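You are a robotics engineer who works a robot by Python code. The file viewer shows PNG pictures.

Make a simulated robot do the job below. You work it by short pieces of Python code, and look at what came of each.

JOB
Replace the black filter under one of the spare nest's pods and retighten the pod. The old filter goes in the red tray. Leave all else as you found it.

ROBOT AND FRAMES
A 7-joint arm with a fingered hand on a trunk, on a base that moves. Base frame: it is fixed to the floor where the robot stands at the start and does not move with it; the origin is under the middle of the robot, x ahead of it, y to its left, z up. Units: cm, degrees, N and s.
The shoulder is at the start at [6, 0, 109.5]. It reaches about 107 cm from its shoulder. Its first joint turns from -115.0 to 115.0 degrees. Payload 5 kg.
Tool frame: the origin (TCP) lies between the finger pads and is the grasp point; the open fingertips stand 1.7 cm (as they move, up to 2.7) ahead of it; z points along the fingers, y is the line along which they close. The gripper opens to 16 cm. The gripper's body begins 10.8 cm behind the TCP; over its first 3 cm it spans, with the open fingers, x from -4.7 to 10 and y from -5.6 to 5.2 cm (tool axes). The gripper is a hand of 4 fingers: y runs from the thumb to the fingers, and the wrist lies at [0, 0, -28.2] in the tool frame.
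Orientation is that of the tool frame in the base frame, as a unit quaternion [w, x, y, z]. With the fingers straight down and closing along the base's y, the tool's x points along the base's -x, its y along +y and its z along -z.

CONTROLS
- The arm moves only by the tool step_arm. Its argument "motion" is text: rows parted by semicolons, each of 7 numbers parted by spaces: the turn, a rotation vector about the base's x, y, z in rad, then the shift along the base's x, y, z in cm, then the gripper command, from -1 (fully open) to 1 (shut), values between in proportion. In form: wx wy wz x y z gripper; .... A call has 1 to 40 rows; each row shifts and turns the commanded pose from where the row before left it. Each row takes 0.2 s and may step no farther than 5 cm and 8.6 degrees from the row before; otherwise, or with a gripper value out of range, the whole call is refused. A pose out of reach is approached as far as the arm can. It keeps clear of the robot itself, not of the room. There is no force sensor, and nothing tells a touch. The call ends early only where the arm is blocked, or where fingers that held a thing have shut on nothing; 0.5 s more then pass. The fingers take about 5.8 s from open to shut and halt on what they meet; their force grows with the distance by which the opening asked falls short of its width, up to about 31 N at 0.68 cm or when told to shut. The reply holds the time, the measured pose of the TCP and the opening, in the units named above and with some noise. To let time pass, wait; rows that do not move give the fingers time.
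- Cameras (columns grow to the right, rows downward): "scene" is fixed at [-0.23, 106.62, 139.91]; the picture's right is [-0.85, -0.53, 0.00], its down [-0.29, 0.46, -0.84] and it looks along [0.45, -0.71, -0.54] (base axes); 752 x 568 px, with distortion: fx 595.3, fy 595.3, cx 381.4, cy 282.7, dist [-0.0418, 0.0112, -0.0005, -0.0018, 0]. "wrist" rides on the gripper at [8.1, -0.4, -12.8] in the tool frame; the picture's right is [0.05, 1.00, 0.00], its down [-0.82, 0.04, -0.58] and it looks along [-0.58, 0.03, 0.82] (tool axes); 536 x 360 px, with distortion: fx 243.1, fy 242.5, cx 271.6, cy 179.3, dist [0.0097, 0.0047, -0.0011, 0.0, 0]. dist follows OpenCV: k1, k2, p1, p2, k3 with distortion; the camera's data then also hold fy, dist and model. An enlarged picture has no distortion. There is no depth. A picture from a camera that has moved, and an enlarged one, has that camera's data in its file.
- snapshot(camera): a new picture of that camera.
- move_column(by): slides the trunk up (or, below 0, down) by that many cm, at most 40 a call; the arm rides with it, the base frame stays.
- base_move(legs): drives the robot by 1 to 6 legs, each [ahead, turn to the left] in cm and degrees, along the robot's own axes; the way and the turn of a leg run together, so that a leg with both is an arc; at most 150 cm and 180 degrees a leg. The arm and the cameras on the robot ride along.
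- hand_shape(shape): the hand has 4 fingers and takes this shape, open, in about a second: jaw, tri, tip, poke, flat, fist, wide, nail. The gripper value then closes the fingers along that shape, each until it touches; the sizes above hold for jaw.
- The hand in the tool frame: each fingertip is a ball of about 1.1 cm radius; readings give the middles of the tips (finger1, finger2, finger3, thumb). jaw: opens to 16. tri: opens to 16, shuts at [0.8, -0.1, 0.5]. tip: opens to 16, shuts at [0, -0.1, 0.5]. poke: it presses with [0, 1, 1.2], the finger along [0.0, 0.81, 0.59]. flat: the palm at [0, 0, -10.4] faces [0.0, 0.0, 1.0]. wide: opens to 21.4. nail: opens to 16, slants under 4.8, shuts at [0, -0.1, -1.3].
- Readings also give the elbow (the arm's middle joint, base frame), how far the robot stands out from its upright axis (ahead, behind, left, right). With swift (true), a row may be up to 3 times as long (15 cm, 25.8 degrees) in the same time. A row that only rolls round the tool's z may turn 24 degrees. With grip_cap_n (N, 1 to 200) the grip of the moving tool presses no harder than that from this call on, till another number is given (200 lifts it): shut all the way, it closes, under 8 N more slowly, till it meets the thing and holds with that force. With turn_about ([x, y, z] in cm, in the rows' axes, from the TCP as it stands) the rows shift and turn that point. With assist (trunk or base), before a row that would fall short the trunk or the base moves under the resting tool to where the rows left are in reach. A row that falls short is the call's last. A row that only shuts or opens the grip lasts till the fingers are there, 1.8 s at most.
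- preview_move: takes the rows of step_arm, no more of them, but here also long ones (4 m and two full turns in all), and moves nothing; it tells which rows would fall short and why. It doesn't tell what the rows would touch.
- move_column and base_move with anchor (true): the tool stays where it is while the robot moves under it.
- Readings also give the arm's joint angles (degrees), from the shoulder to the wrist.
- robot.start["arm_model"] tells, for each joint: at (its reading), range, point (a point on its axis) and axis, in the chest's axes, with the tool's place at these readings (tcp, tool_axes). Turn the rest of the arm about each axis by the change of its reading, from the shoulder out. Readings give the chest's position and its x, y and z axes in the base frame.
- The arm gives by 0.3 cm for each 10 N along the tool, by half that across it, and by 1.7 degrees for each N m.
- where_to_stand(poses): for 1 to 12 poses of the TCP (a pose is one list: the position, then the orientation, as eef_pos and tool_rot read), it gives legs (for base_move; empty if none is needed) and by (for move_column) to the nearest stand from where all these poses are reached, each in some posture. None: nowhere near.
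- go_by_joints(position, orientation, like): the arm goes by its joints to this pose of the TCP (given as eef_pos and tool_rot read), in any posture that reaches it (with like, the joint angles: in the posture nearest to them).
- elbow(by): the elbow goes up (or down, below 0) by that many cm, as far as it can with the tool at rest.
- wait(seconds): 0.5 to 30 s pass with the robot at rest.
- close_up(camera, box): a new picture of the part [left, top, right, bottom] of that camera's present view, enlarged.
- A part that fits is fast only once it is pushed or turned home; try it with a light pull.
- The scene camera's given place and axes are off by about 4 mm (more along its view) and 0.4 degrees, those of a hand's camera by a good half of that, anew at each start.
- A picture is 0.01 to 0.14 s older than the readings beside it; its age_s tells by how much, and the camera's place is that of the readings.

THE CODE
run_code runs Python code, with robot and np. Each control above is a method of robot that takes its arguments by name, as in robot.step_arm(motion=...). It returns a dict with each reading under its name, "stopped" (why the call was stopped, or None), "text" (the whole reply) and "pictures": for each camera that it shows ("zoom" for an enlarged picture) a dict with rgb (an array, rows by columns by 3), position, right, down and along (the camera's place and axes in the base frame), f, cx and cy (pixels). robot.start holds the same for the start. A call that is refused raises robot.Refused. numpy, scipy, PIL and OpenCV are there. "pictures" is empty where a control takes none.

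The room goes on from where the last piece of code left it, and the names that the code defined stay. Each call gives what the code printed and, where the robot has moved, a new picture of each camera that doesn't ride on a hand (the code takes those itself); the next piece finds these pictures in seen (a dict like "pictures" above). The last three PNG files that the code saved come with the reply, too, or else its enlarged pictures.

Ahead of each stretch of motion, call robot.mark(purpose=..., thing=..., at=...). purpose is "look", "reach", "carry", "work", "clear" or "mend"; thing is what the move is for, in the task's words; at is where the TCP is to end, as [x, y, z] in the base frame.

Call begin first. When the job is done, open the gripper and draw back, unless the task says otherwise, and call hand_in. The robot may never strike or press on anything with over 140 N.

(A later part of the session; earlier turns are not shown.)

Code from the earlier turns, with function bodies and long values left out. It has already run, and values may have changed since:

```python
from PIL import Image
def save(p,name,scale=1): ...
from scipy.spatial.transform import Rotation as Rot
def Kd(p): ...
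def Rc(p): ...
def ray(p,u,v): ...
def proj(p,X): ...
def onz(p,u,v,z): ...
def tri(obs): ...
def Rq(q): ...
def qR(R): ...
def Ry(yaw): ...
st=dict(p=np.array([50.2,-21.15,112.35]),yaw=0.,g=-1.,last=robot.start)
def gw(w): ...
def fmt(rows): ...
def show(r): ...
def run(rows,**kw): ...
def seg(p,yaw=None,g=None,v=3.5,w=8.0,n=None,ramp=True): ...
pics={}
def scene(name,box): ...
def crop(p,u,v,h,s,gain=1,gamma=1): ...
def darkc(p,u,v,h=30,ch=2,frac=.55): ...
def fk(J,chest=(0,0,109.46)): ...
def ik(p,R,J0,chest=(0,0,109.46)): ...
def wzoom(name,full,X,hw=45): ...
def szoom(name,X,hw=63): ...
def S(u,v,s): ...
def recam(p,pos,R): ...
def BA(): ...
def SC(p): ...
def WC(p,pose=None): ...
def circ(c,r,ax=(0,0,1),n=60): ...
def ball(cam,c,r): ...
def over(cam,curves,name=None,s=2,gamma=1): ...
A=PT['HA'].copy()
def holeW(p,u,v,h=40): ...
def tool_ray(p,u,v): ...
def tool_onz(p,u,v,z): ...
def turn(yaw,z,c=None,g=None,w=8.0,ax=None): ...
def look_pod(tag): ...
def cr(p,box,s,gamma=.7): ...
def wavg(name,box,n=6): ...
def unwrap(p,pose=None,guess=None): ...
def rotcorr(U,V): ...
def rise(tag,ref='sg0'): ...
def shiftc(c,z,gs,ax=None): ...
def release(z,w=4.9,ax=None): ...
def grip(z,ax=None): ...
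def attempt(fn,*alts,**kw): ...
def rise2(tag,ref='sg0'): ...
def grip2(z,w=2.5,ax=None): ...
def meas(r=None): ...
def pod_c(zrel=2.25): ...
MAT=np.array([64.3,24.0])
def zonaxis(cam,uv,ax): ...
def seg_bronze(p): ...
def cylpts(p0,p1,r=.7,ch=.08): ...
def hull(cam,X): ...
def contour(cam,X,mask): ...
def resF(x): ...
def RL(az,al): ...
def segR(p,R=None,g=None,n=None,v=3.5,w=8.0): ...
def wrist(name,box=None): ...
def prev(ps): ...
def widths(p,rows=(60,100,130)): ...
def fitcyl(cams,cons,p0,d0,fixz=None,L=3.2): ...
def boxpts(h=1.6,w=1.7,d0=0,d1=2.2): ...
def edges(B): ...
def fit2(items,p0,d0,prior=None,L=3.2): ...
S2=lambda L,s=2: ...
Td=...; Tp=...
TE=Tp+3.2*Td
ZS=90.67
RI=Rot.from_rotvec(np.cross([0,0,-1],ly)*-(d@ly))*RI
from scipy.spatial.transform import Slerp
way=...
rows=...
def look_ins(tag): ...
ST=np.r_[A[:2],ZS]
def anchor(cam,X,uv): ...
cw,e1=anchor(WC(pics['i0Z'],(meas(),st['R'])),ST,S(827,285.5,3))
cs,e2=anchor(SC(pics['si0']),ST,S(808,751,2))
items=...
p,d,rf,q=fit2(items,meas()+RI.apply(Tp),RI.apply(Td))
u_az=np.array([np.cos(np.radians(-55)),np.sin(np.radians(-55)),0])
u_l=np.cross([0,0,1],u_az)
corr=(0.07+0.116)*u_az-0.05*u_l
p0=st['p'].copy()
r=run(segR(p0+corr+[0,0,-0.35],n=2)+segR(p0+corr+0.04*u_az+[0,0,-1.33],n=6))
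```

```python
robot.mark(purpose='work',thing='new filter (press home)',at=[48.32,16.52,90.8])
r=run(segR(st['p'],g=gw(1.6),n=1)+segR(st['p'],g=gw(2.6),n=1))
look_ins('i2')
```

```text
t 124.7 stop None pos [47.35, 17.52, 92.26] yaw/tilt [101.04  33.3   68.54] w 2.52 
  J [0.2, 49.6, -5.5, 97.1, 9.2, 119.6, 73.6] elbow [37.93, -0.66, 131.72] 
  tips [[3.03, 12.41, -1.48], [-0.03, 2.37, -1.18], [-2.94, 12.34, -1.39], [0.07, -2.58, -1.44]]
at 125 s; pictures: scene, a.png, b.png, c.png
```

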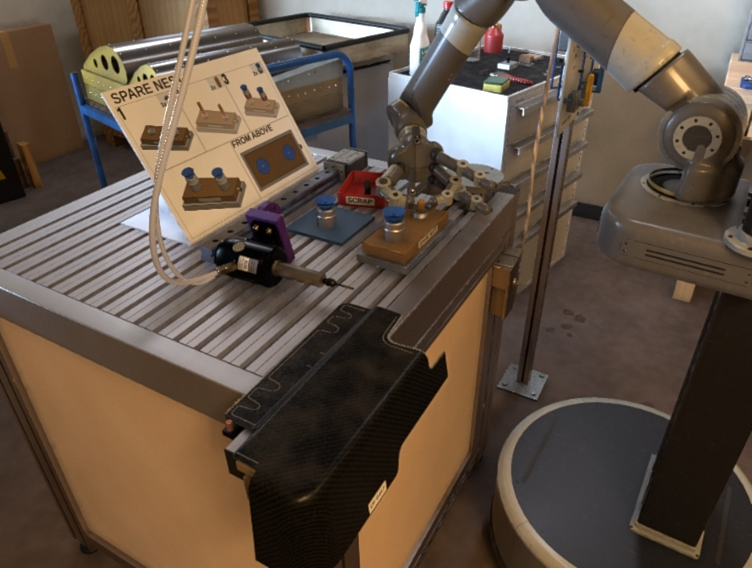

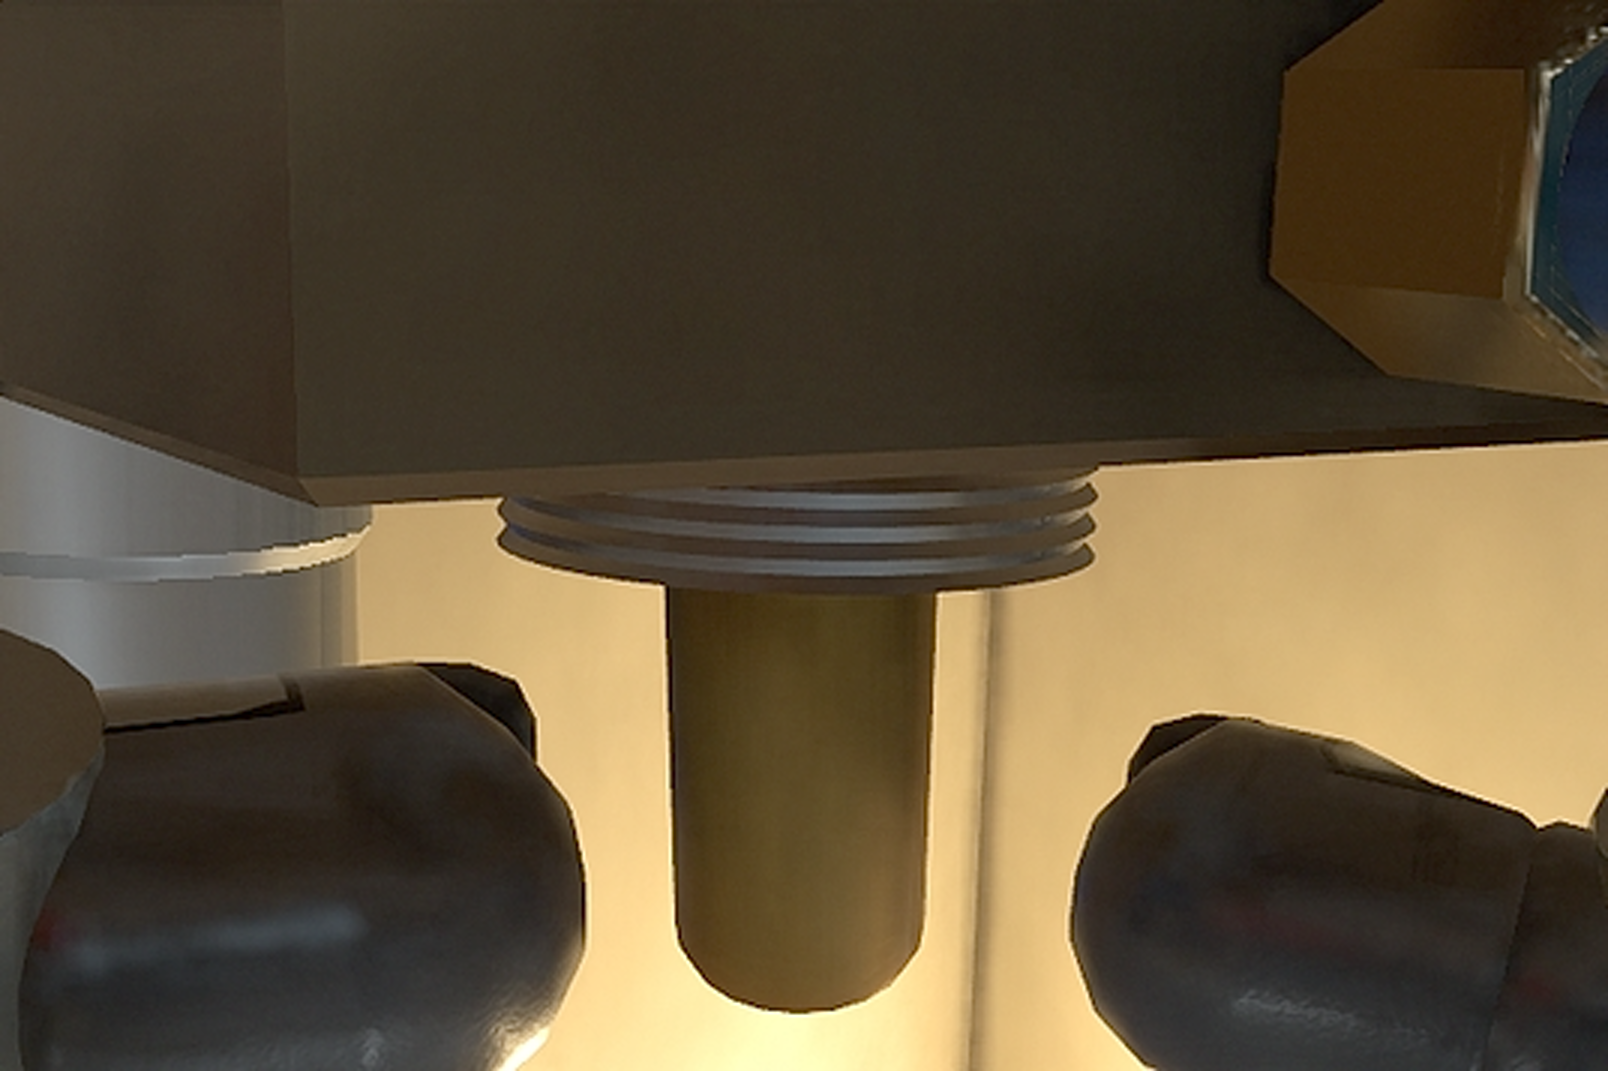

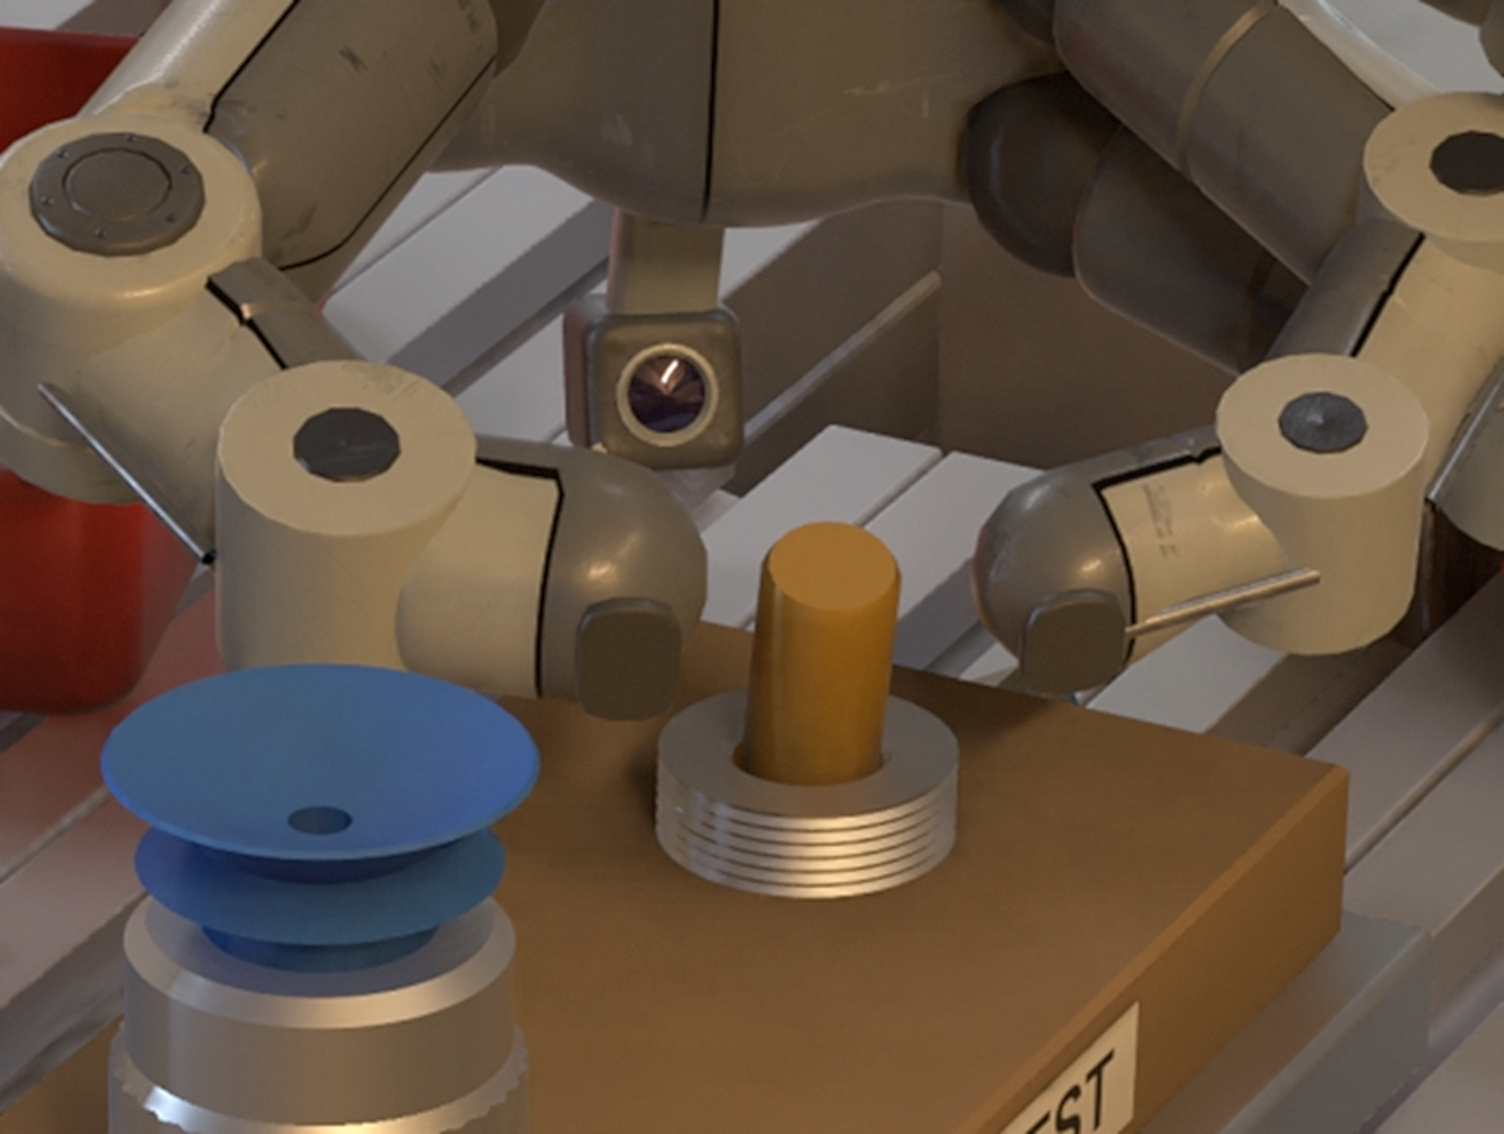

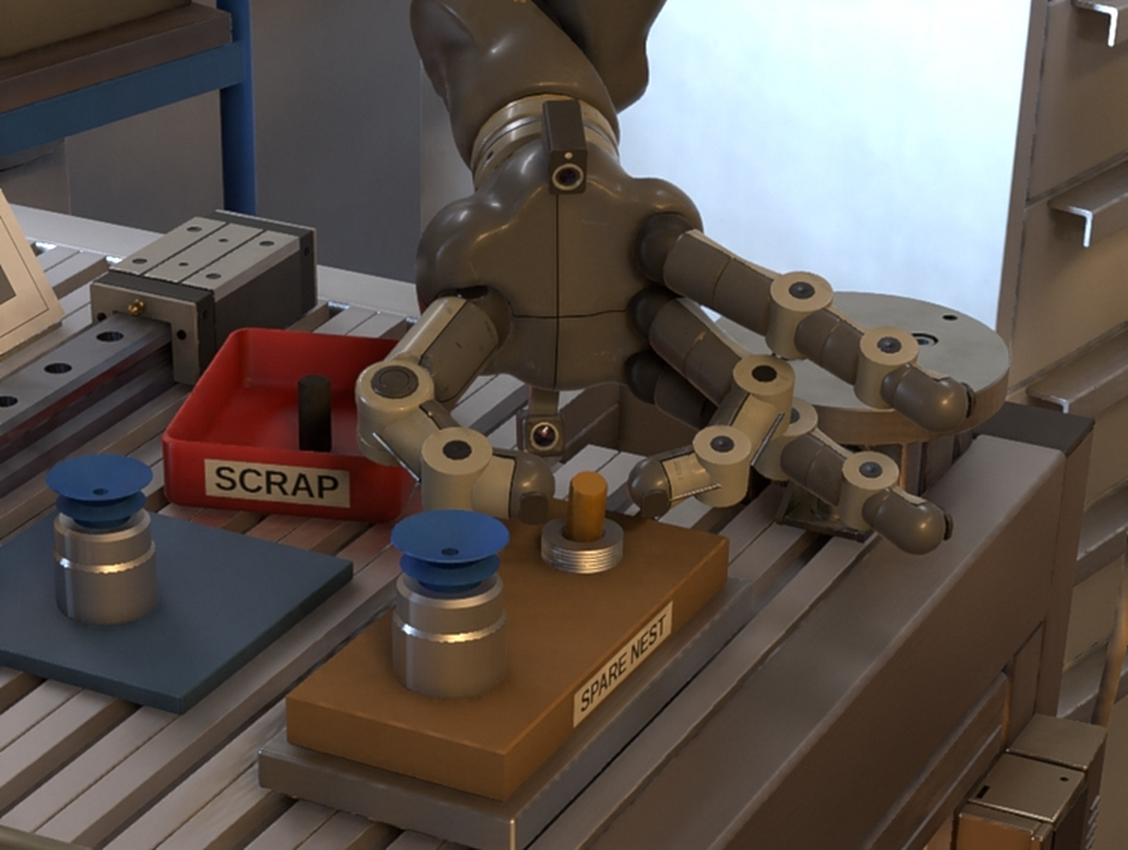

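```python
cw,e1=anchor(WC(pics['i2Z'],(meas(),st['R'])),ST,S(797,548,3)); cs,e2=anchor(SC(pics['si2']),ST,S(808,751,2)); print(e1,e2)
items=[(cw,'sil',S2([(667,620),(671,780),(676,920),(937,620),(931,780),(925,920),(800,1013),(730,1001),(870,999)],3)),
       (cs,'sil',S2([(757,620),(748,730),(896,620),(886,730)])),(cs,'top',S2([(832,521),(832,610),(766,563),(897,568)]))]
p,d,rf,q=fit2(items,meas()+RI.apply(Tp),RI.apply(Td)); print(p,d,rf,q,'tilt',np.degrees(np.arccos(-d[2])),'end',p+3.2*d-ST)
OFF=np.array([-0.03,0.05,-0.08])
RJ=RL(-57,40); PN=np.array([0,-0.15,-1.3]); C0=p+0.55*d
def about(C,R,n,g=None):
    C_0=st['p']+st['R'].apply(PN);sl=Slerp([0,1],Rot.concatenate([st['R'],R]));g0=st['g'];g=g0 if g is None else g;rows=[]
    for i in range(1,n+1):
        s=i/n;rows+=segR(C_0+(C-C_0)*s-sl(s).apply(PN),sl(s),g0+(g-g0)*s,n=1)
    return rows
r=run(about(C0-OFF,RJ,6,gw(2.3)),grip_cap_n=12)
print(meas()-st['p'],'pinch',meas()+RJ.apply(PN),'want',C0)
def look_ins(tag):
    F=wrist(tag); Z=wrist(tag+'Z',[202,112,332,199]); Image.fromarray(cr(Z,(0,0,536,357),2,.7)).save('a.png')
    Sx=szoom('s'+tag,[*A[:2],92.2],40); over(SC(Sx),[circ([48.3,16.51,92.71],.625)[::3]],'b.png',2,.8)
look_ins('i3')
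```

```text
[ 0.05  0.05 -0.09] [ 0.   -0.01  0.02]
[47.8  17.12 93.07] [ 0.17 -0.21 -0.96] 0.6496267042639576 0.5637595354387196 tilt 15.80191247788557 end [ 0.02 -0.07 -0.68]
t 126.5 stop None pos [47.19, 17.49, 91.63] yaw/tilt [116.51  20.19  35.03] w 2.37 
  J [-19.5, 31.6, -20.5, 110.1, 20.1, 86.8, 94.5] elbow [28.62, 6.25, 140.25] 
  tips [[3.03, 12.41, -1.48], [-0.07, 2.15, -1.2], [-2.95, 12.42, -1.53], [0.06, -2.48, -1.43]]
[-0.13 -0.11 -0.  ] pinch [47.79 16.84 92.62] want [47.89 17.   92.54]
at 127 s; pictures: scene, a.png, b.png
```

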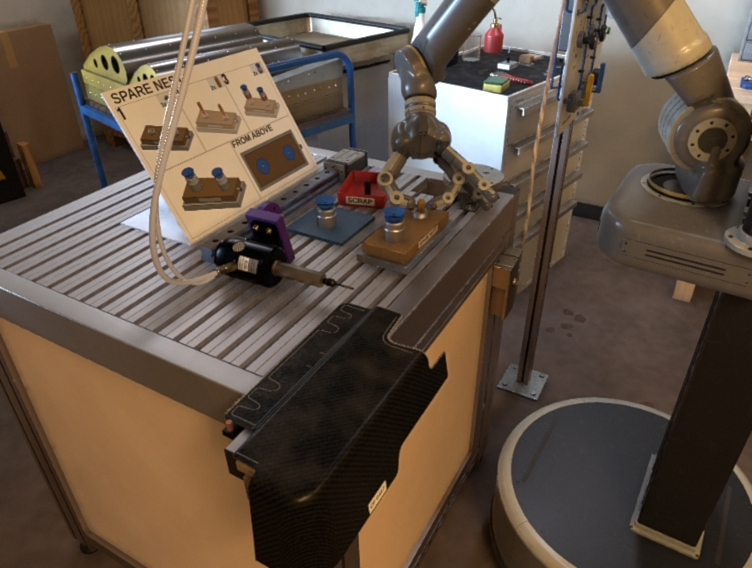

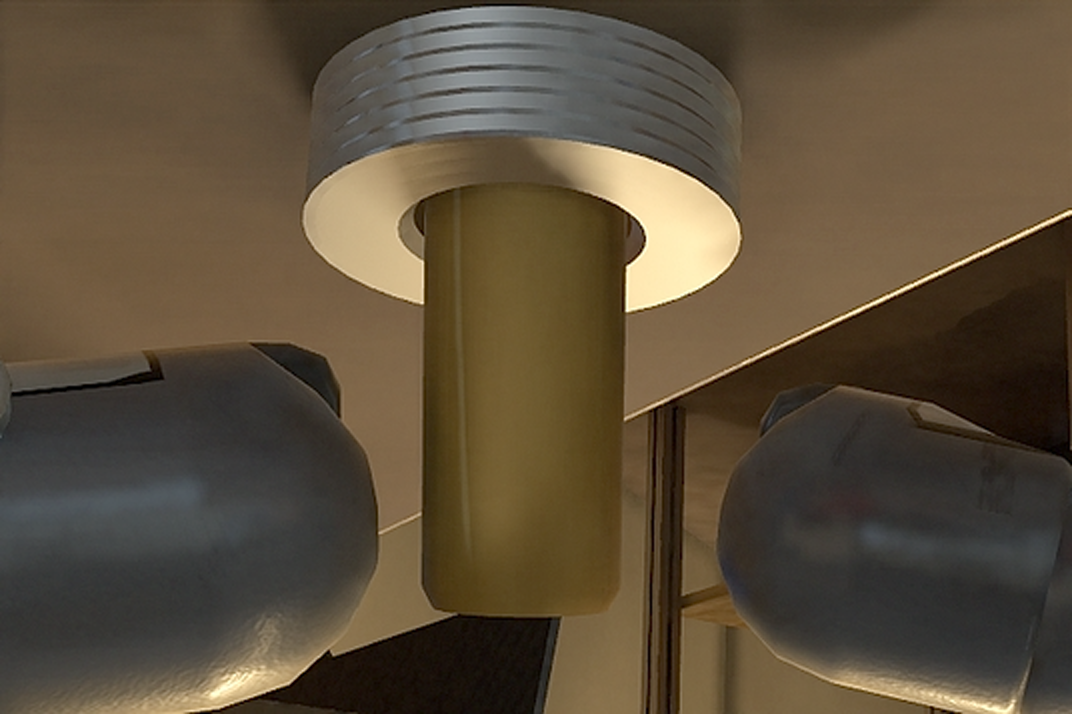

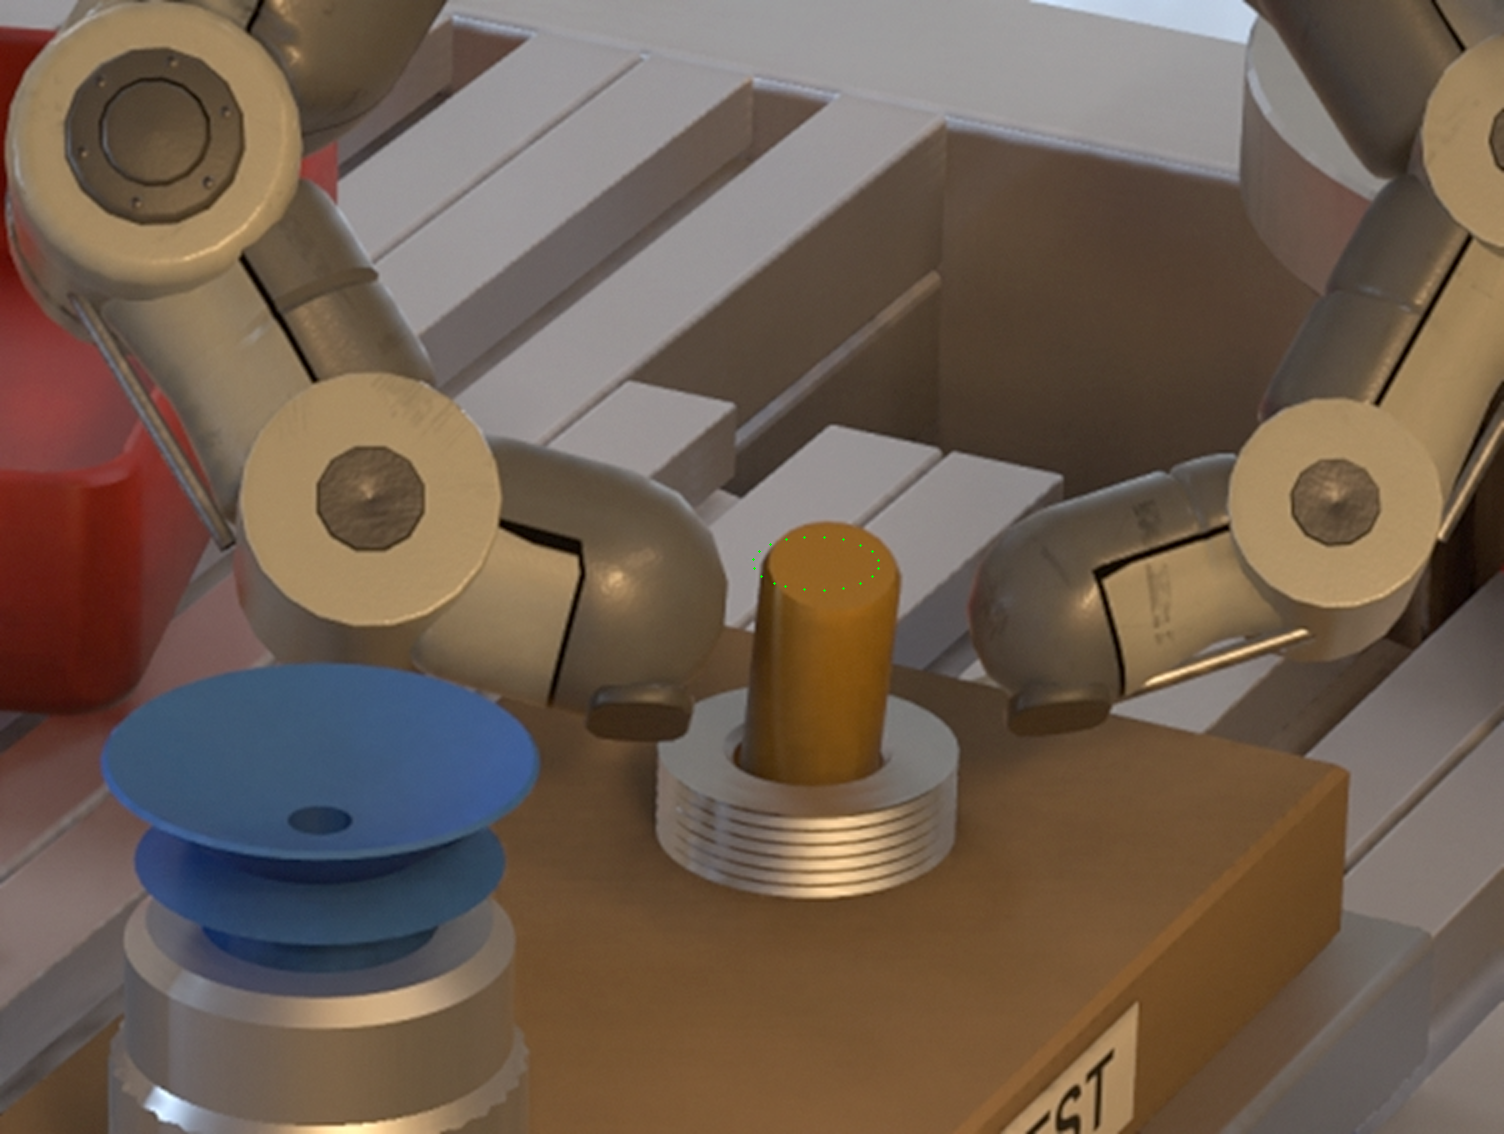

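```python
OFF=np.array([-0.12,-0.08,-0.02])
rows=segR(C0-OFF-RJ.apply(PN),g=gw(1.9),n=1)+segR(st['p'],g=1,n=1)+segR(st['p'],n=1)
ax=np.cross(d,[0,0,-1]); Q=Rot.from_rotvec(ax/np.linalg.norm(ax)*np.arccos(-d[2])); RK=Q*RJ
C1=np.r_[A[:2],ZS-0.66+2.65]
rows+=about(C1-OFF,RK,5)
r=run(rows); print(meas()-st['p'],'pinch',meas()+RK.apply(PN)); szoom('si4',[*A[:2],92.2],40); over(SC(pics['si4']),[circ([48.3,16.51,92.71],.625)[::3]],'c.png',2,.8)
assert r['stopped'] is None
r=run(segR(st['p']+[0,0,-0.72],n=4)); print(meas()-st['p'],'pinch',meas()+RK.apply(PN))
look_ins('i5')
```

```text
t 129.4 stop None pos [47.54, 17.41, 91.95] yaw/tilt [109.09  27.67  50.35] w 0.89 
  J [-9.5, 40.5, -14.4, 103.0, 16.0, 104.3, 84.0] elbow [33.67, 3.61, 136.43] 
  tips [[3.07, 9.99, 0.3], [0.0, 1.31, -1.23], [-3.05, 9.47, 0.37], [-0.02, -1.74, -1.46]]
[-0.16 -0.02 -0.02] pinch [48.28 16.57 92.66]
t 130.5 stop None pos [47.57, 17.46, 91.2] yaw/tilt [109.09  27.67  50.35] w 0.9 
  J [-9.5, 41.3, -14.4, 103.0, 16.6, 103.7, 83.7] elbow [34.21, 3.73, 135.99] 
  tips [[3.07, 9.99, 0.3], [0.0, 1.31, -1.23], [-3.05, 9.47, 0.37], [-0.02, -1.74, -1.46]]
[-0.15  0.01 -0.03] pinch [48.29 16.6  91.93]
at 130 s; pictures: scene, c.png, a.png, b.png
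```

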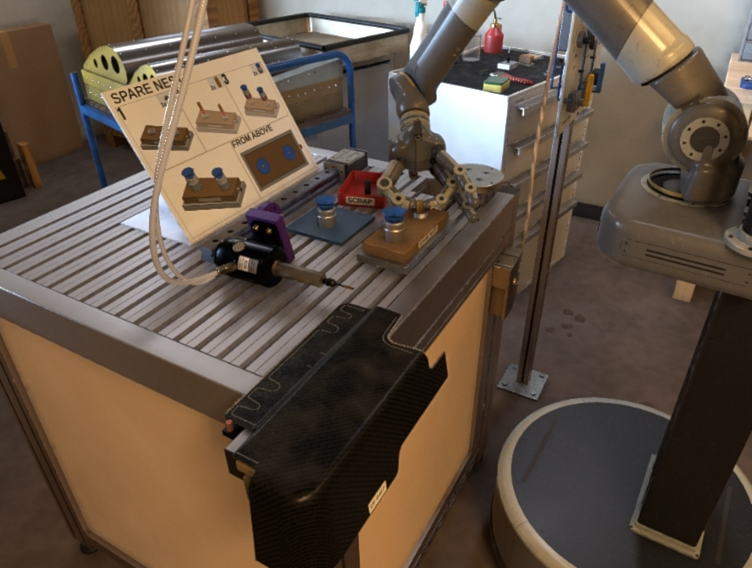

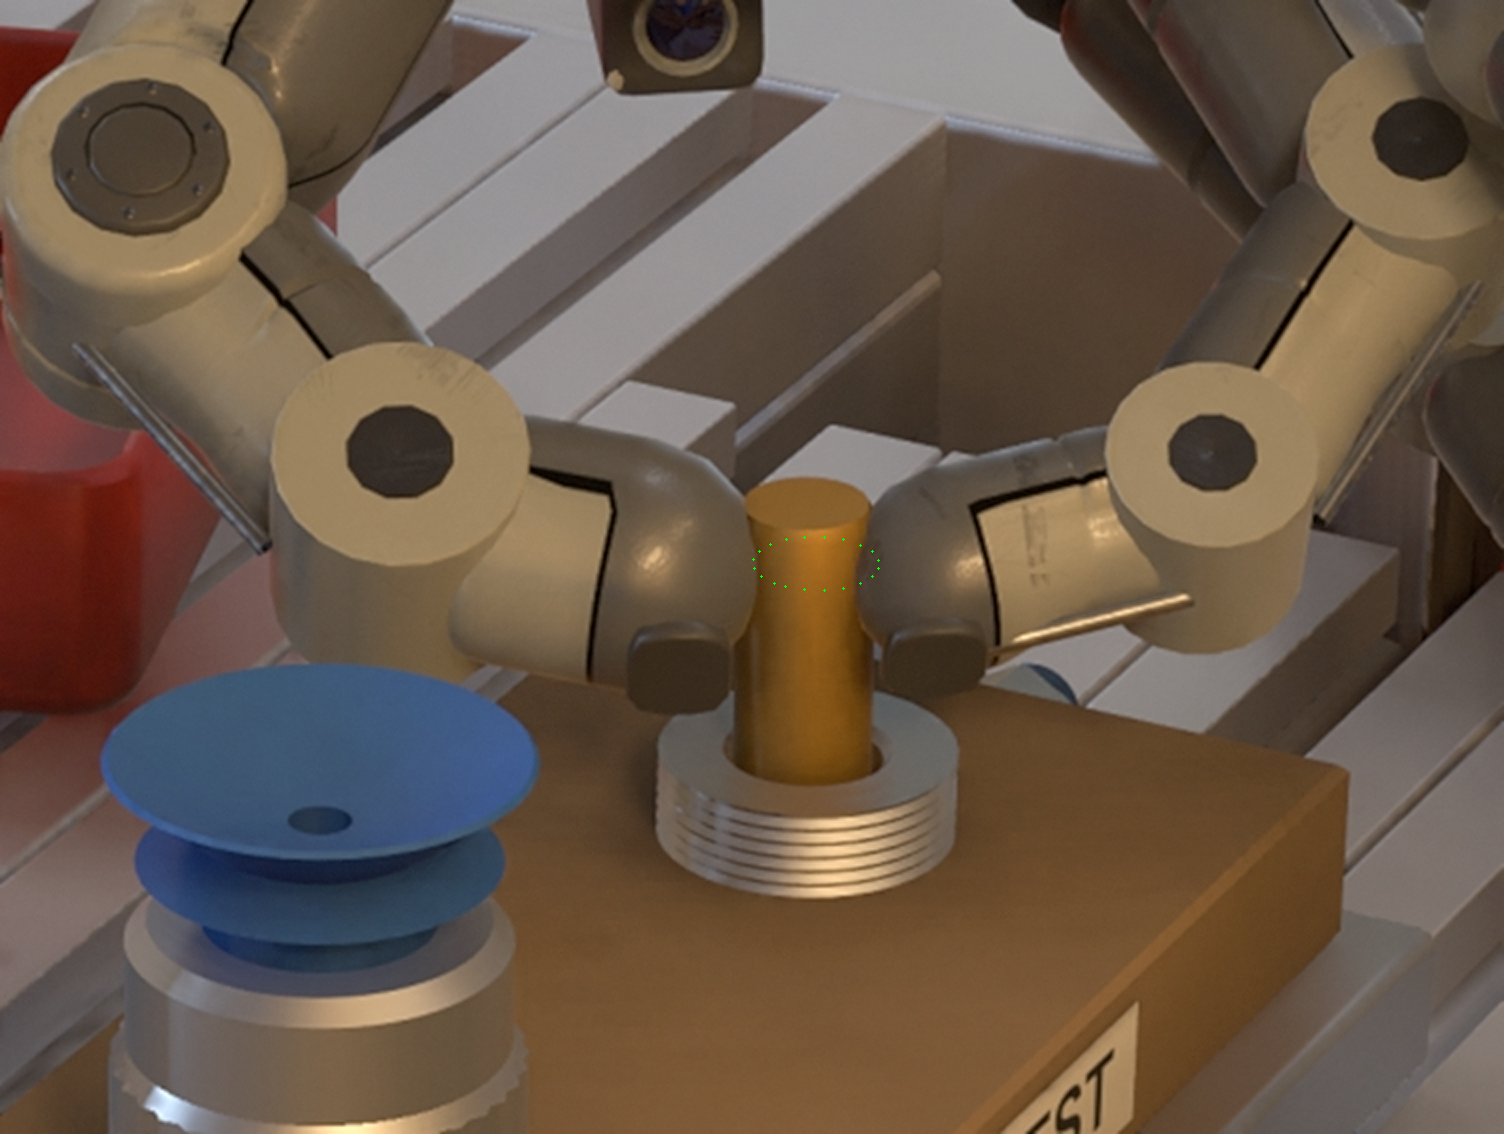

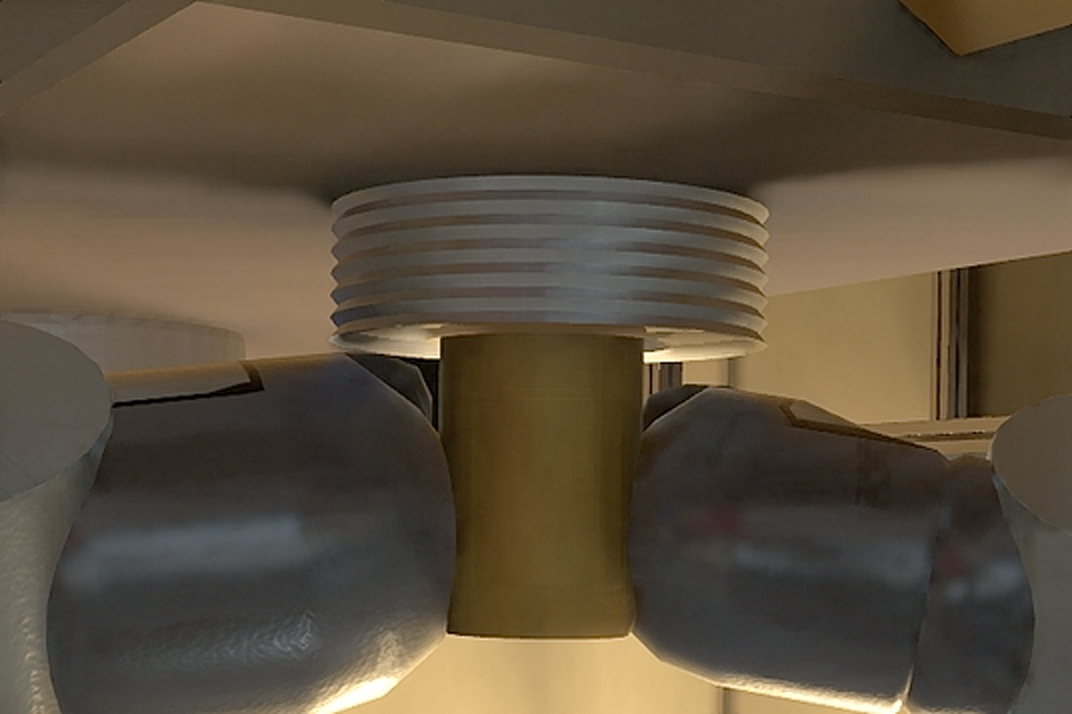

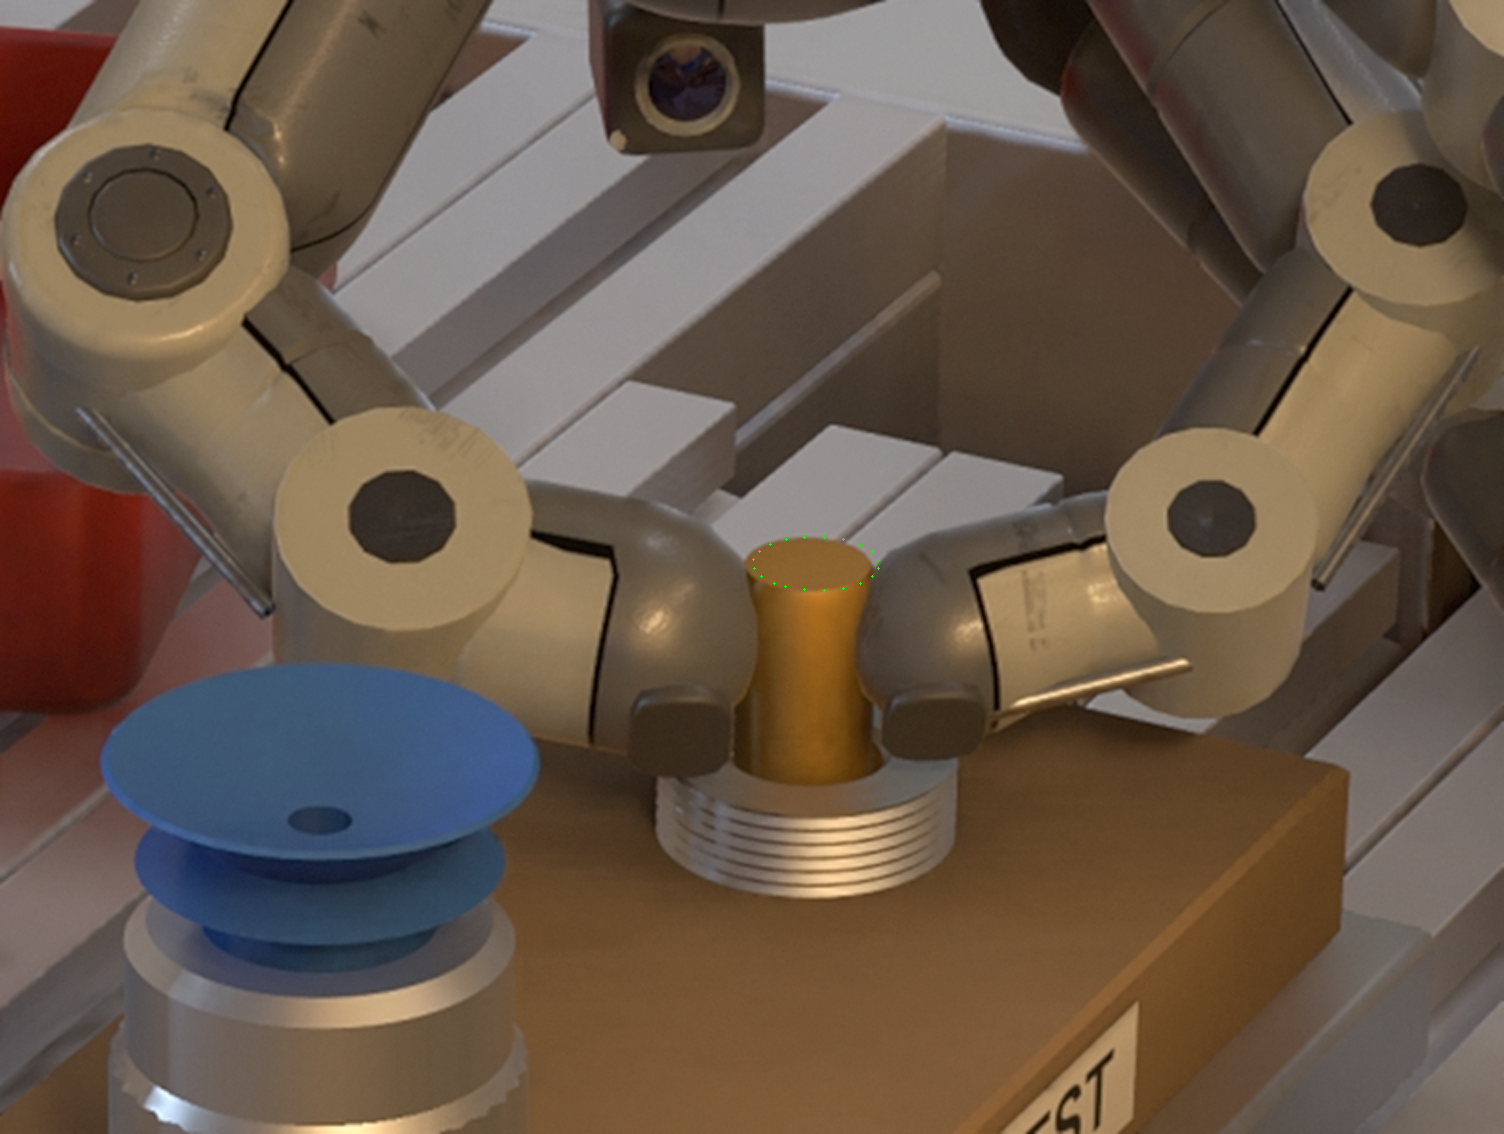

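```python
def ftop(tag):
    im=np.asarray(pics[tag]['rgb']).astype(float)[215:300,398:414]; s=((im[...,0]-im[...,2])/(im[...,2]+im[...,0]+1)).mean(1)
    i=int(np.argmax(s>0.35)); return round(215+i-(s[i]-.35)/(s[i]-s[i-1]),2)
print(ftop('si4'),ftop('si5'))
r=run(segR(st['p']+[0,0,-0.12]-0.05*u_l,n=2)); print(meas()-st['p'])
look_ins('i6'); print(ftop('si6'))
r=run(segR(st['p']+[0,0,0.08],n=2)+segR(st['p'],n=1)+segR(st['p']+[0,0,0.22],n=2),grip_cap_n=1); print(meas()-st['p'])
look_ins('i7'); print(ftop('si7'))
Image.fromarray(np.hstack([cr(pics[t],(280,220,540,460),2,.8) for t in('si5','si6','si7')])).save('c.png')
```

```text
238.92 269.2
t 131.1 stop None pos [47.56, 17.47, 91.16] yaw/tilt [109.08  27.74  50.27] w 0.93 
  J [-9.5, 41.3, -14.4, 103.0, 16.7, 103.6, 83.7] elbow [34.21, 3.73, 135.99] 
  tips [[3.07, 9.99, 0.3], [0.0, 1.34, -1.35], [-3.05, 9.47, 0.37], [-0.02, -1.74, -1.46]]
[-0.09  0.04  0.07]
269.21
t 132.5 stop None pos [47.57, 17.44, 91.25] yaw/tilt [109.07  27.8   50.18] w 0.96 
  J [-9.5, 41.1, -14.4, 103.0, 16.5, 103.7, 83.8] elbow [34.1, 3.62, 136.33] 
  tips [[2.98, 11.58, -0.8], [-0.03, 1.57, -1.14], [-2.98, 11.58, -0.85], [-0.02, -1.98, -1.43]]
[-0.08  0.02 -0.13]
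269.43
at 132 s; pictures: scene, a.png, b.png, c.png
```

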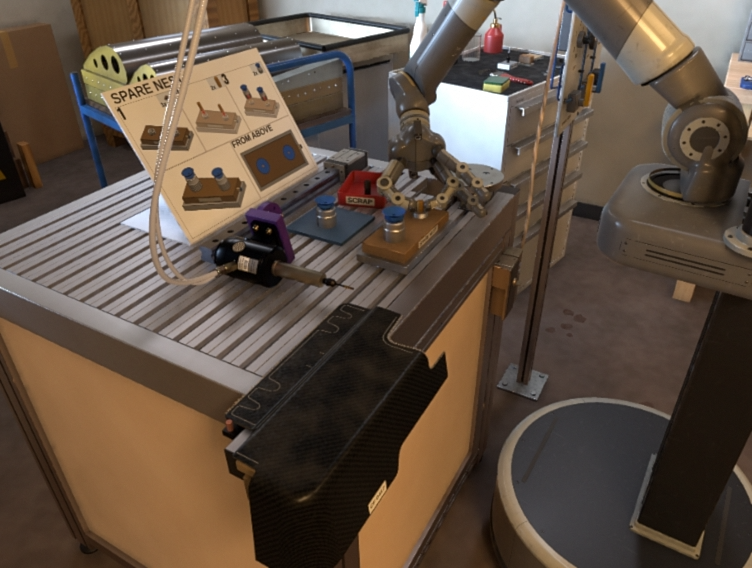

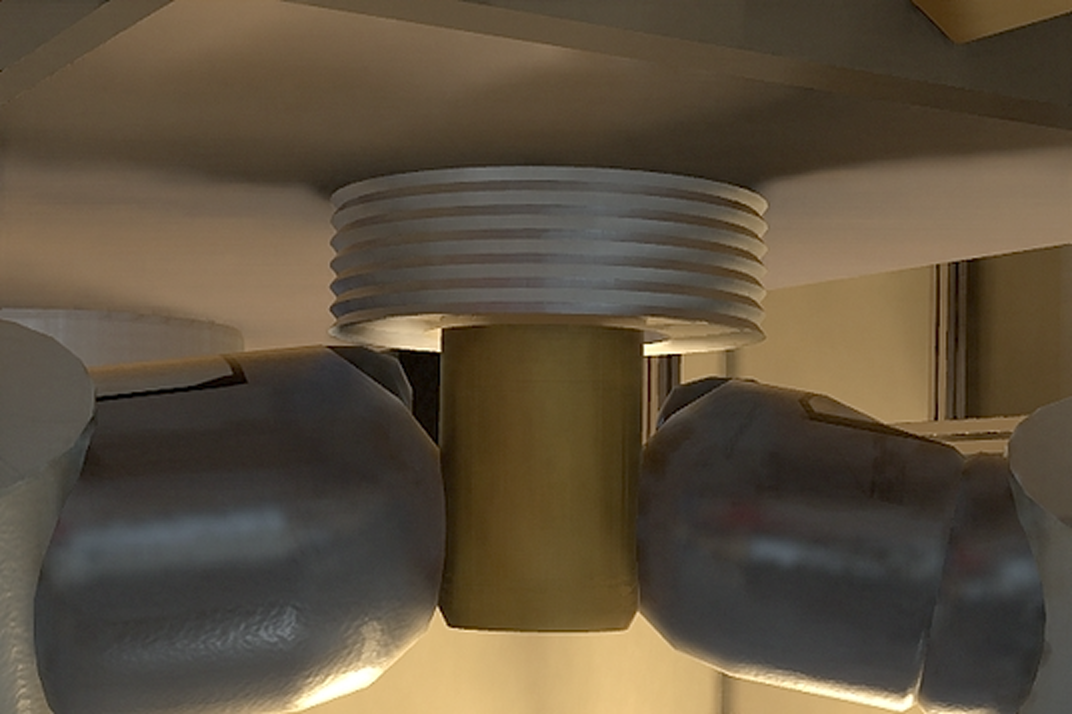

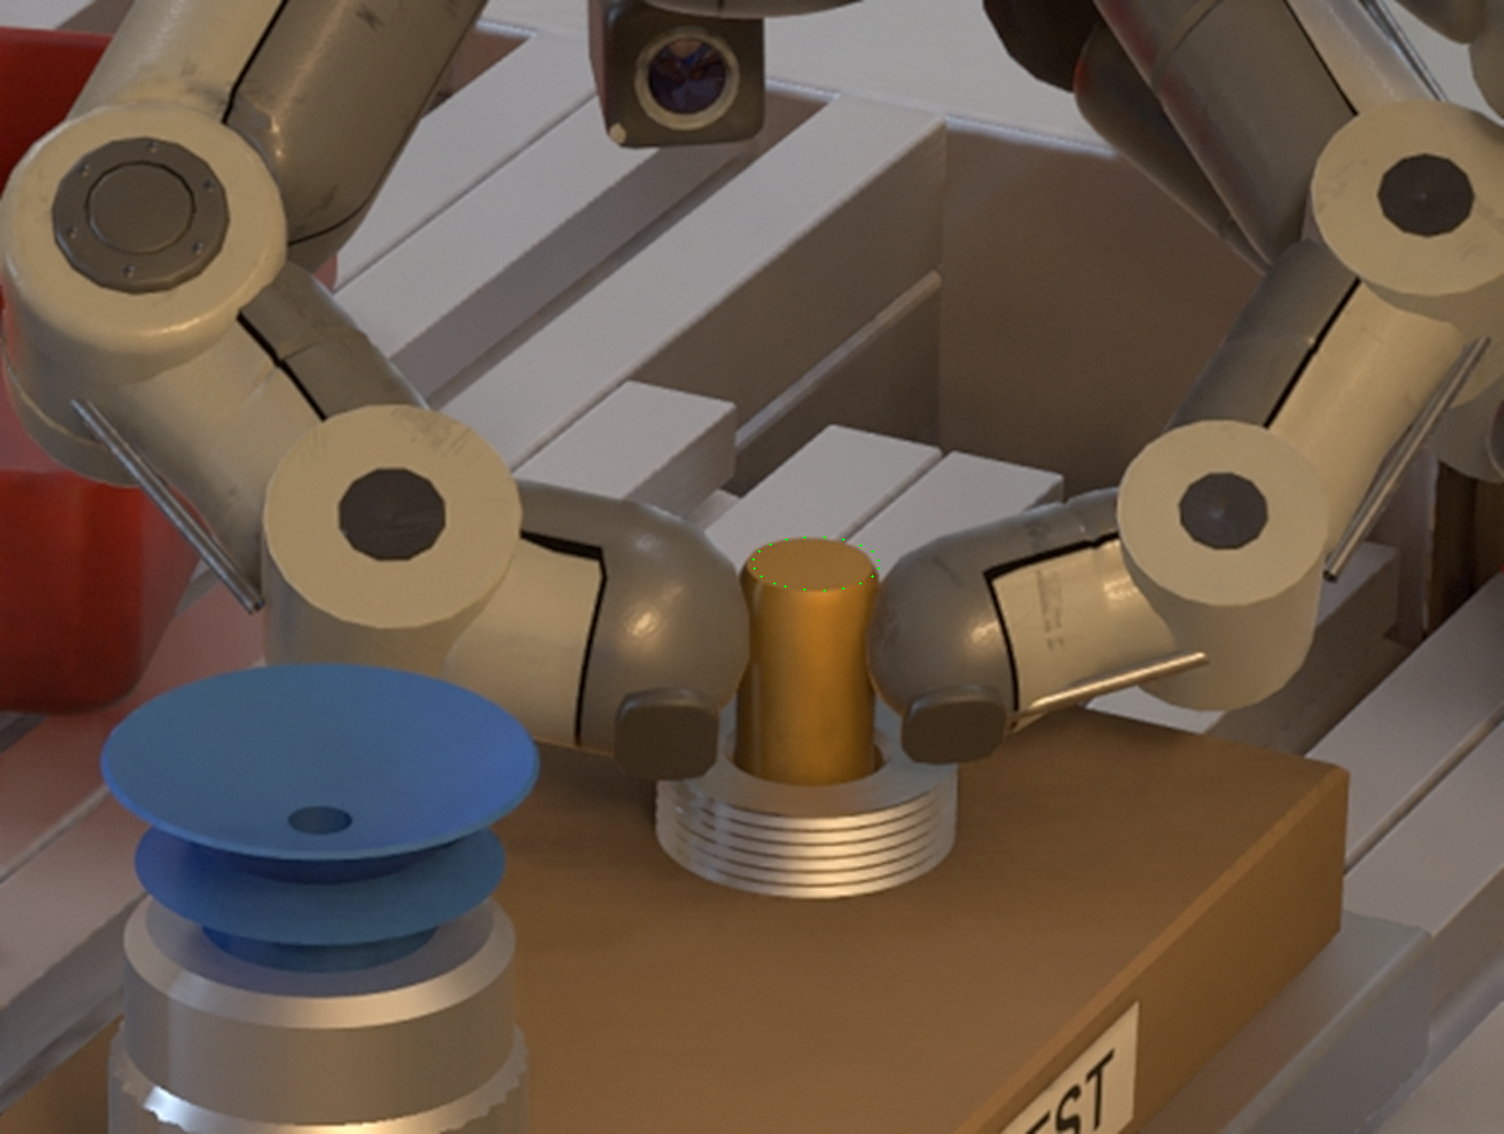

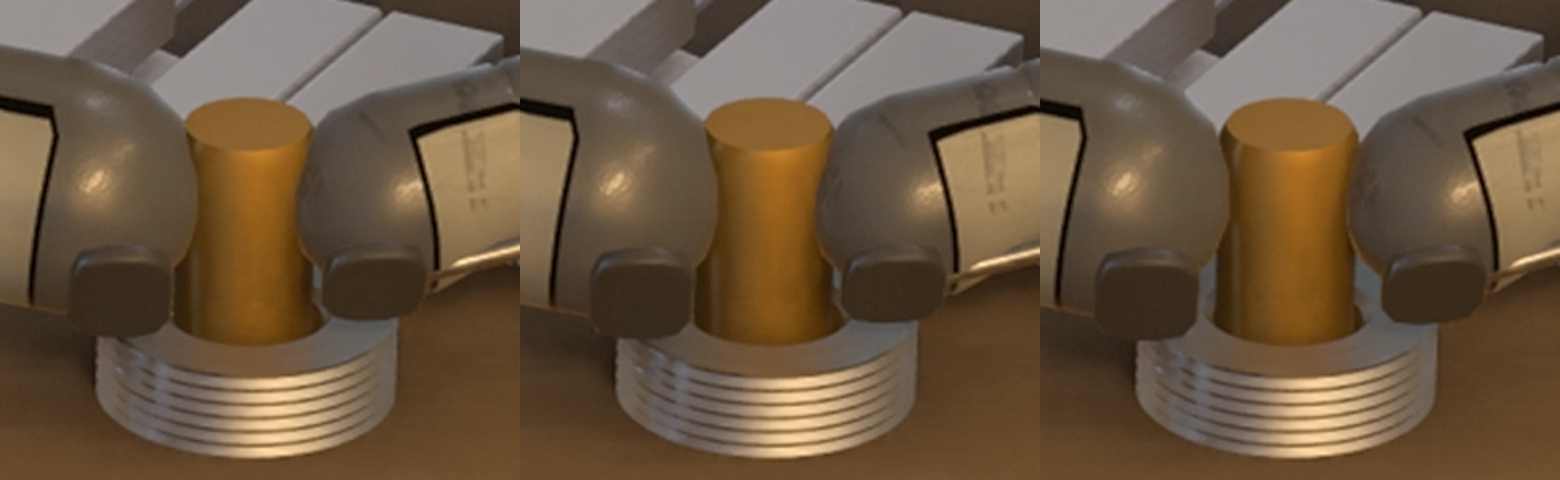

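```python
robot.mark(purpose='clear',thing='new filter',at=[53,18.5,98])
r=run(segR(st['p']+[0,0,-0.08],g=gw(1.8),n=1)+segR(st['p'],g=gw(2.6),n=1),grip_cap_n=9)
C=st['p']+st['R'].apply(PN)
rows=about(C+[0,0,3.2],RL(-57,42),3,gw(3.8))+segR([53,18.5,98],Ry(-207),g=gw(7.5),n=7)
r=run(rows,grip_cap_n=200); print(meas()-st['p'])
szoom('si8',[*A[:2],92.2],40); over(SC(pics['si8']),[circ([48.3,16.51,92.71],.625)[::3]],'a.png',2,.8); print(ftop('si8'))
st['R']=None; st['yaw']=-207.; st['c']=np.zeros(2)
PM,res_=tri([(WC(pics['m1P'],(np.array([64.27,24.04,96.62]),Ry(-110))),*darkc(dict(rgb=np.repeat(pics['m1P']['rgb'][:,:,1:2],3,2)),268,180,45,frac=.75)),(SC(pics['sm2']),*S(578,623,1.5))]); print(PM,res_)
robot.mark(purpose='reach',thing='pod',at=[64.3,24.1,89.1])
r=robot.hand_shape(shape='jaw'); st['last']=r; st['g']=-1.
r=run(seg([62,23,96.8],-130,gw(8.8),n=13)+seg([64.35,24.1,94.3],-100,gw(6.2),n=5))
print(meas()-st['p'])
F=wrist('p0'); Z=wzoom('p0P',F,[64.3,24.1,91.35]); save(F,'b.png',2)
h=darkc(dict(rgb=np.repeat(Z['rgb'][:,:,1:2],3,2)),268,180,45,frac=.75); print(h,'pod in commanded frame',onz(WC(Z),*h,91.36))
save(szoom('sp0',[*MAT,90]),'c.png',1.5)
```

```text
t 134.4 stop None pos [47.52, 17.49, 91.27] yaw/tilt [108.94  27.8   50.41] w 2.64 
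  J [-9.5, 41.1, -14.4, 103.0, 16.5, 103.7, 83.8] elbow [34.1, 3.62, 136.33] 
  tips [[2.95, 12.32, -1.37], [0.0, 2.45, -1.2], [-3.02, 12.29, -1.27], [-0.02, -2.52, -1.37]]
t 136.9 stop None pos [52.91, 18.59, 97.94] yaw/tilt [152.93   0.08  -0.33] w 7.53 
  J [-42.0, 19.5, -24.1, 106.1, -9.0, 66.3, 113.0] elbow [19.24, 9.61, 144.57] 
  tips [[2.98, 12.21, -1.31], [-0.04, 4.87, 0.59], [-3.07, 12.53, -1.52], [-0.01, -5.07, 0.36]]
[-0.11  0.02 -0.07]
270.37
[64.71 24.13 91.49] [0.06, 0.06]
t 141.9 stop None pos [64.05, 24.11, 94.39] yaw/tilt [-100.3    -0.07   -0.09] w 5.84 
  J [-23.0, 37.3, -0.6, 81.3, -19.8, 72.3, 12.6] elbow [30.68, 10.28, 137.65] 
  tips [[3.01, 4.01, 0.6], [-0.06, 3.95, 0.52], [-3.08, 3.98, 0.54], [-0.04, -4.04, 0.44]]
[-0.24 -0.02  0.01]
(293.7343520090549, 168.44086021505376) pod in commanded frame [64.83 23.98 91.36]
at 142 s; pictures: scene, a.png, b.png, c.png
```

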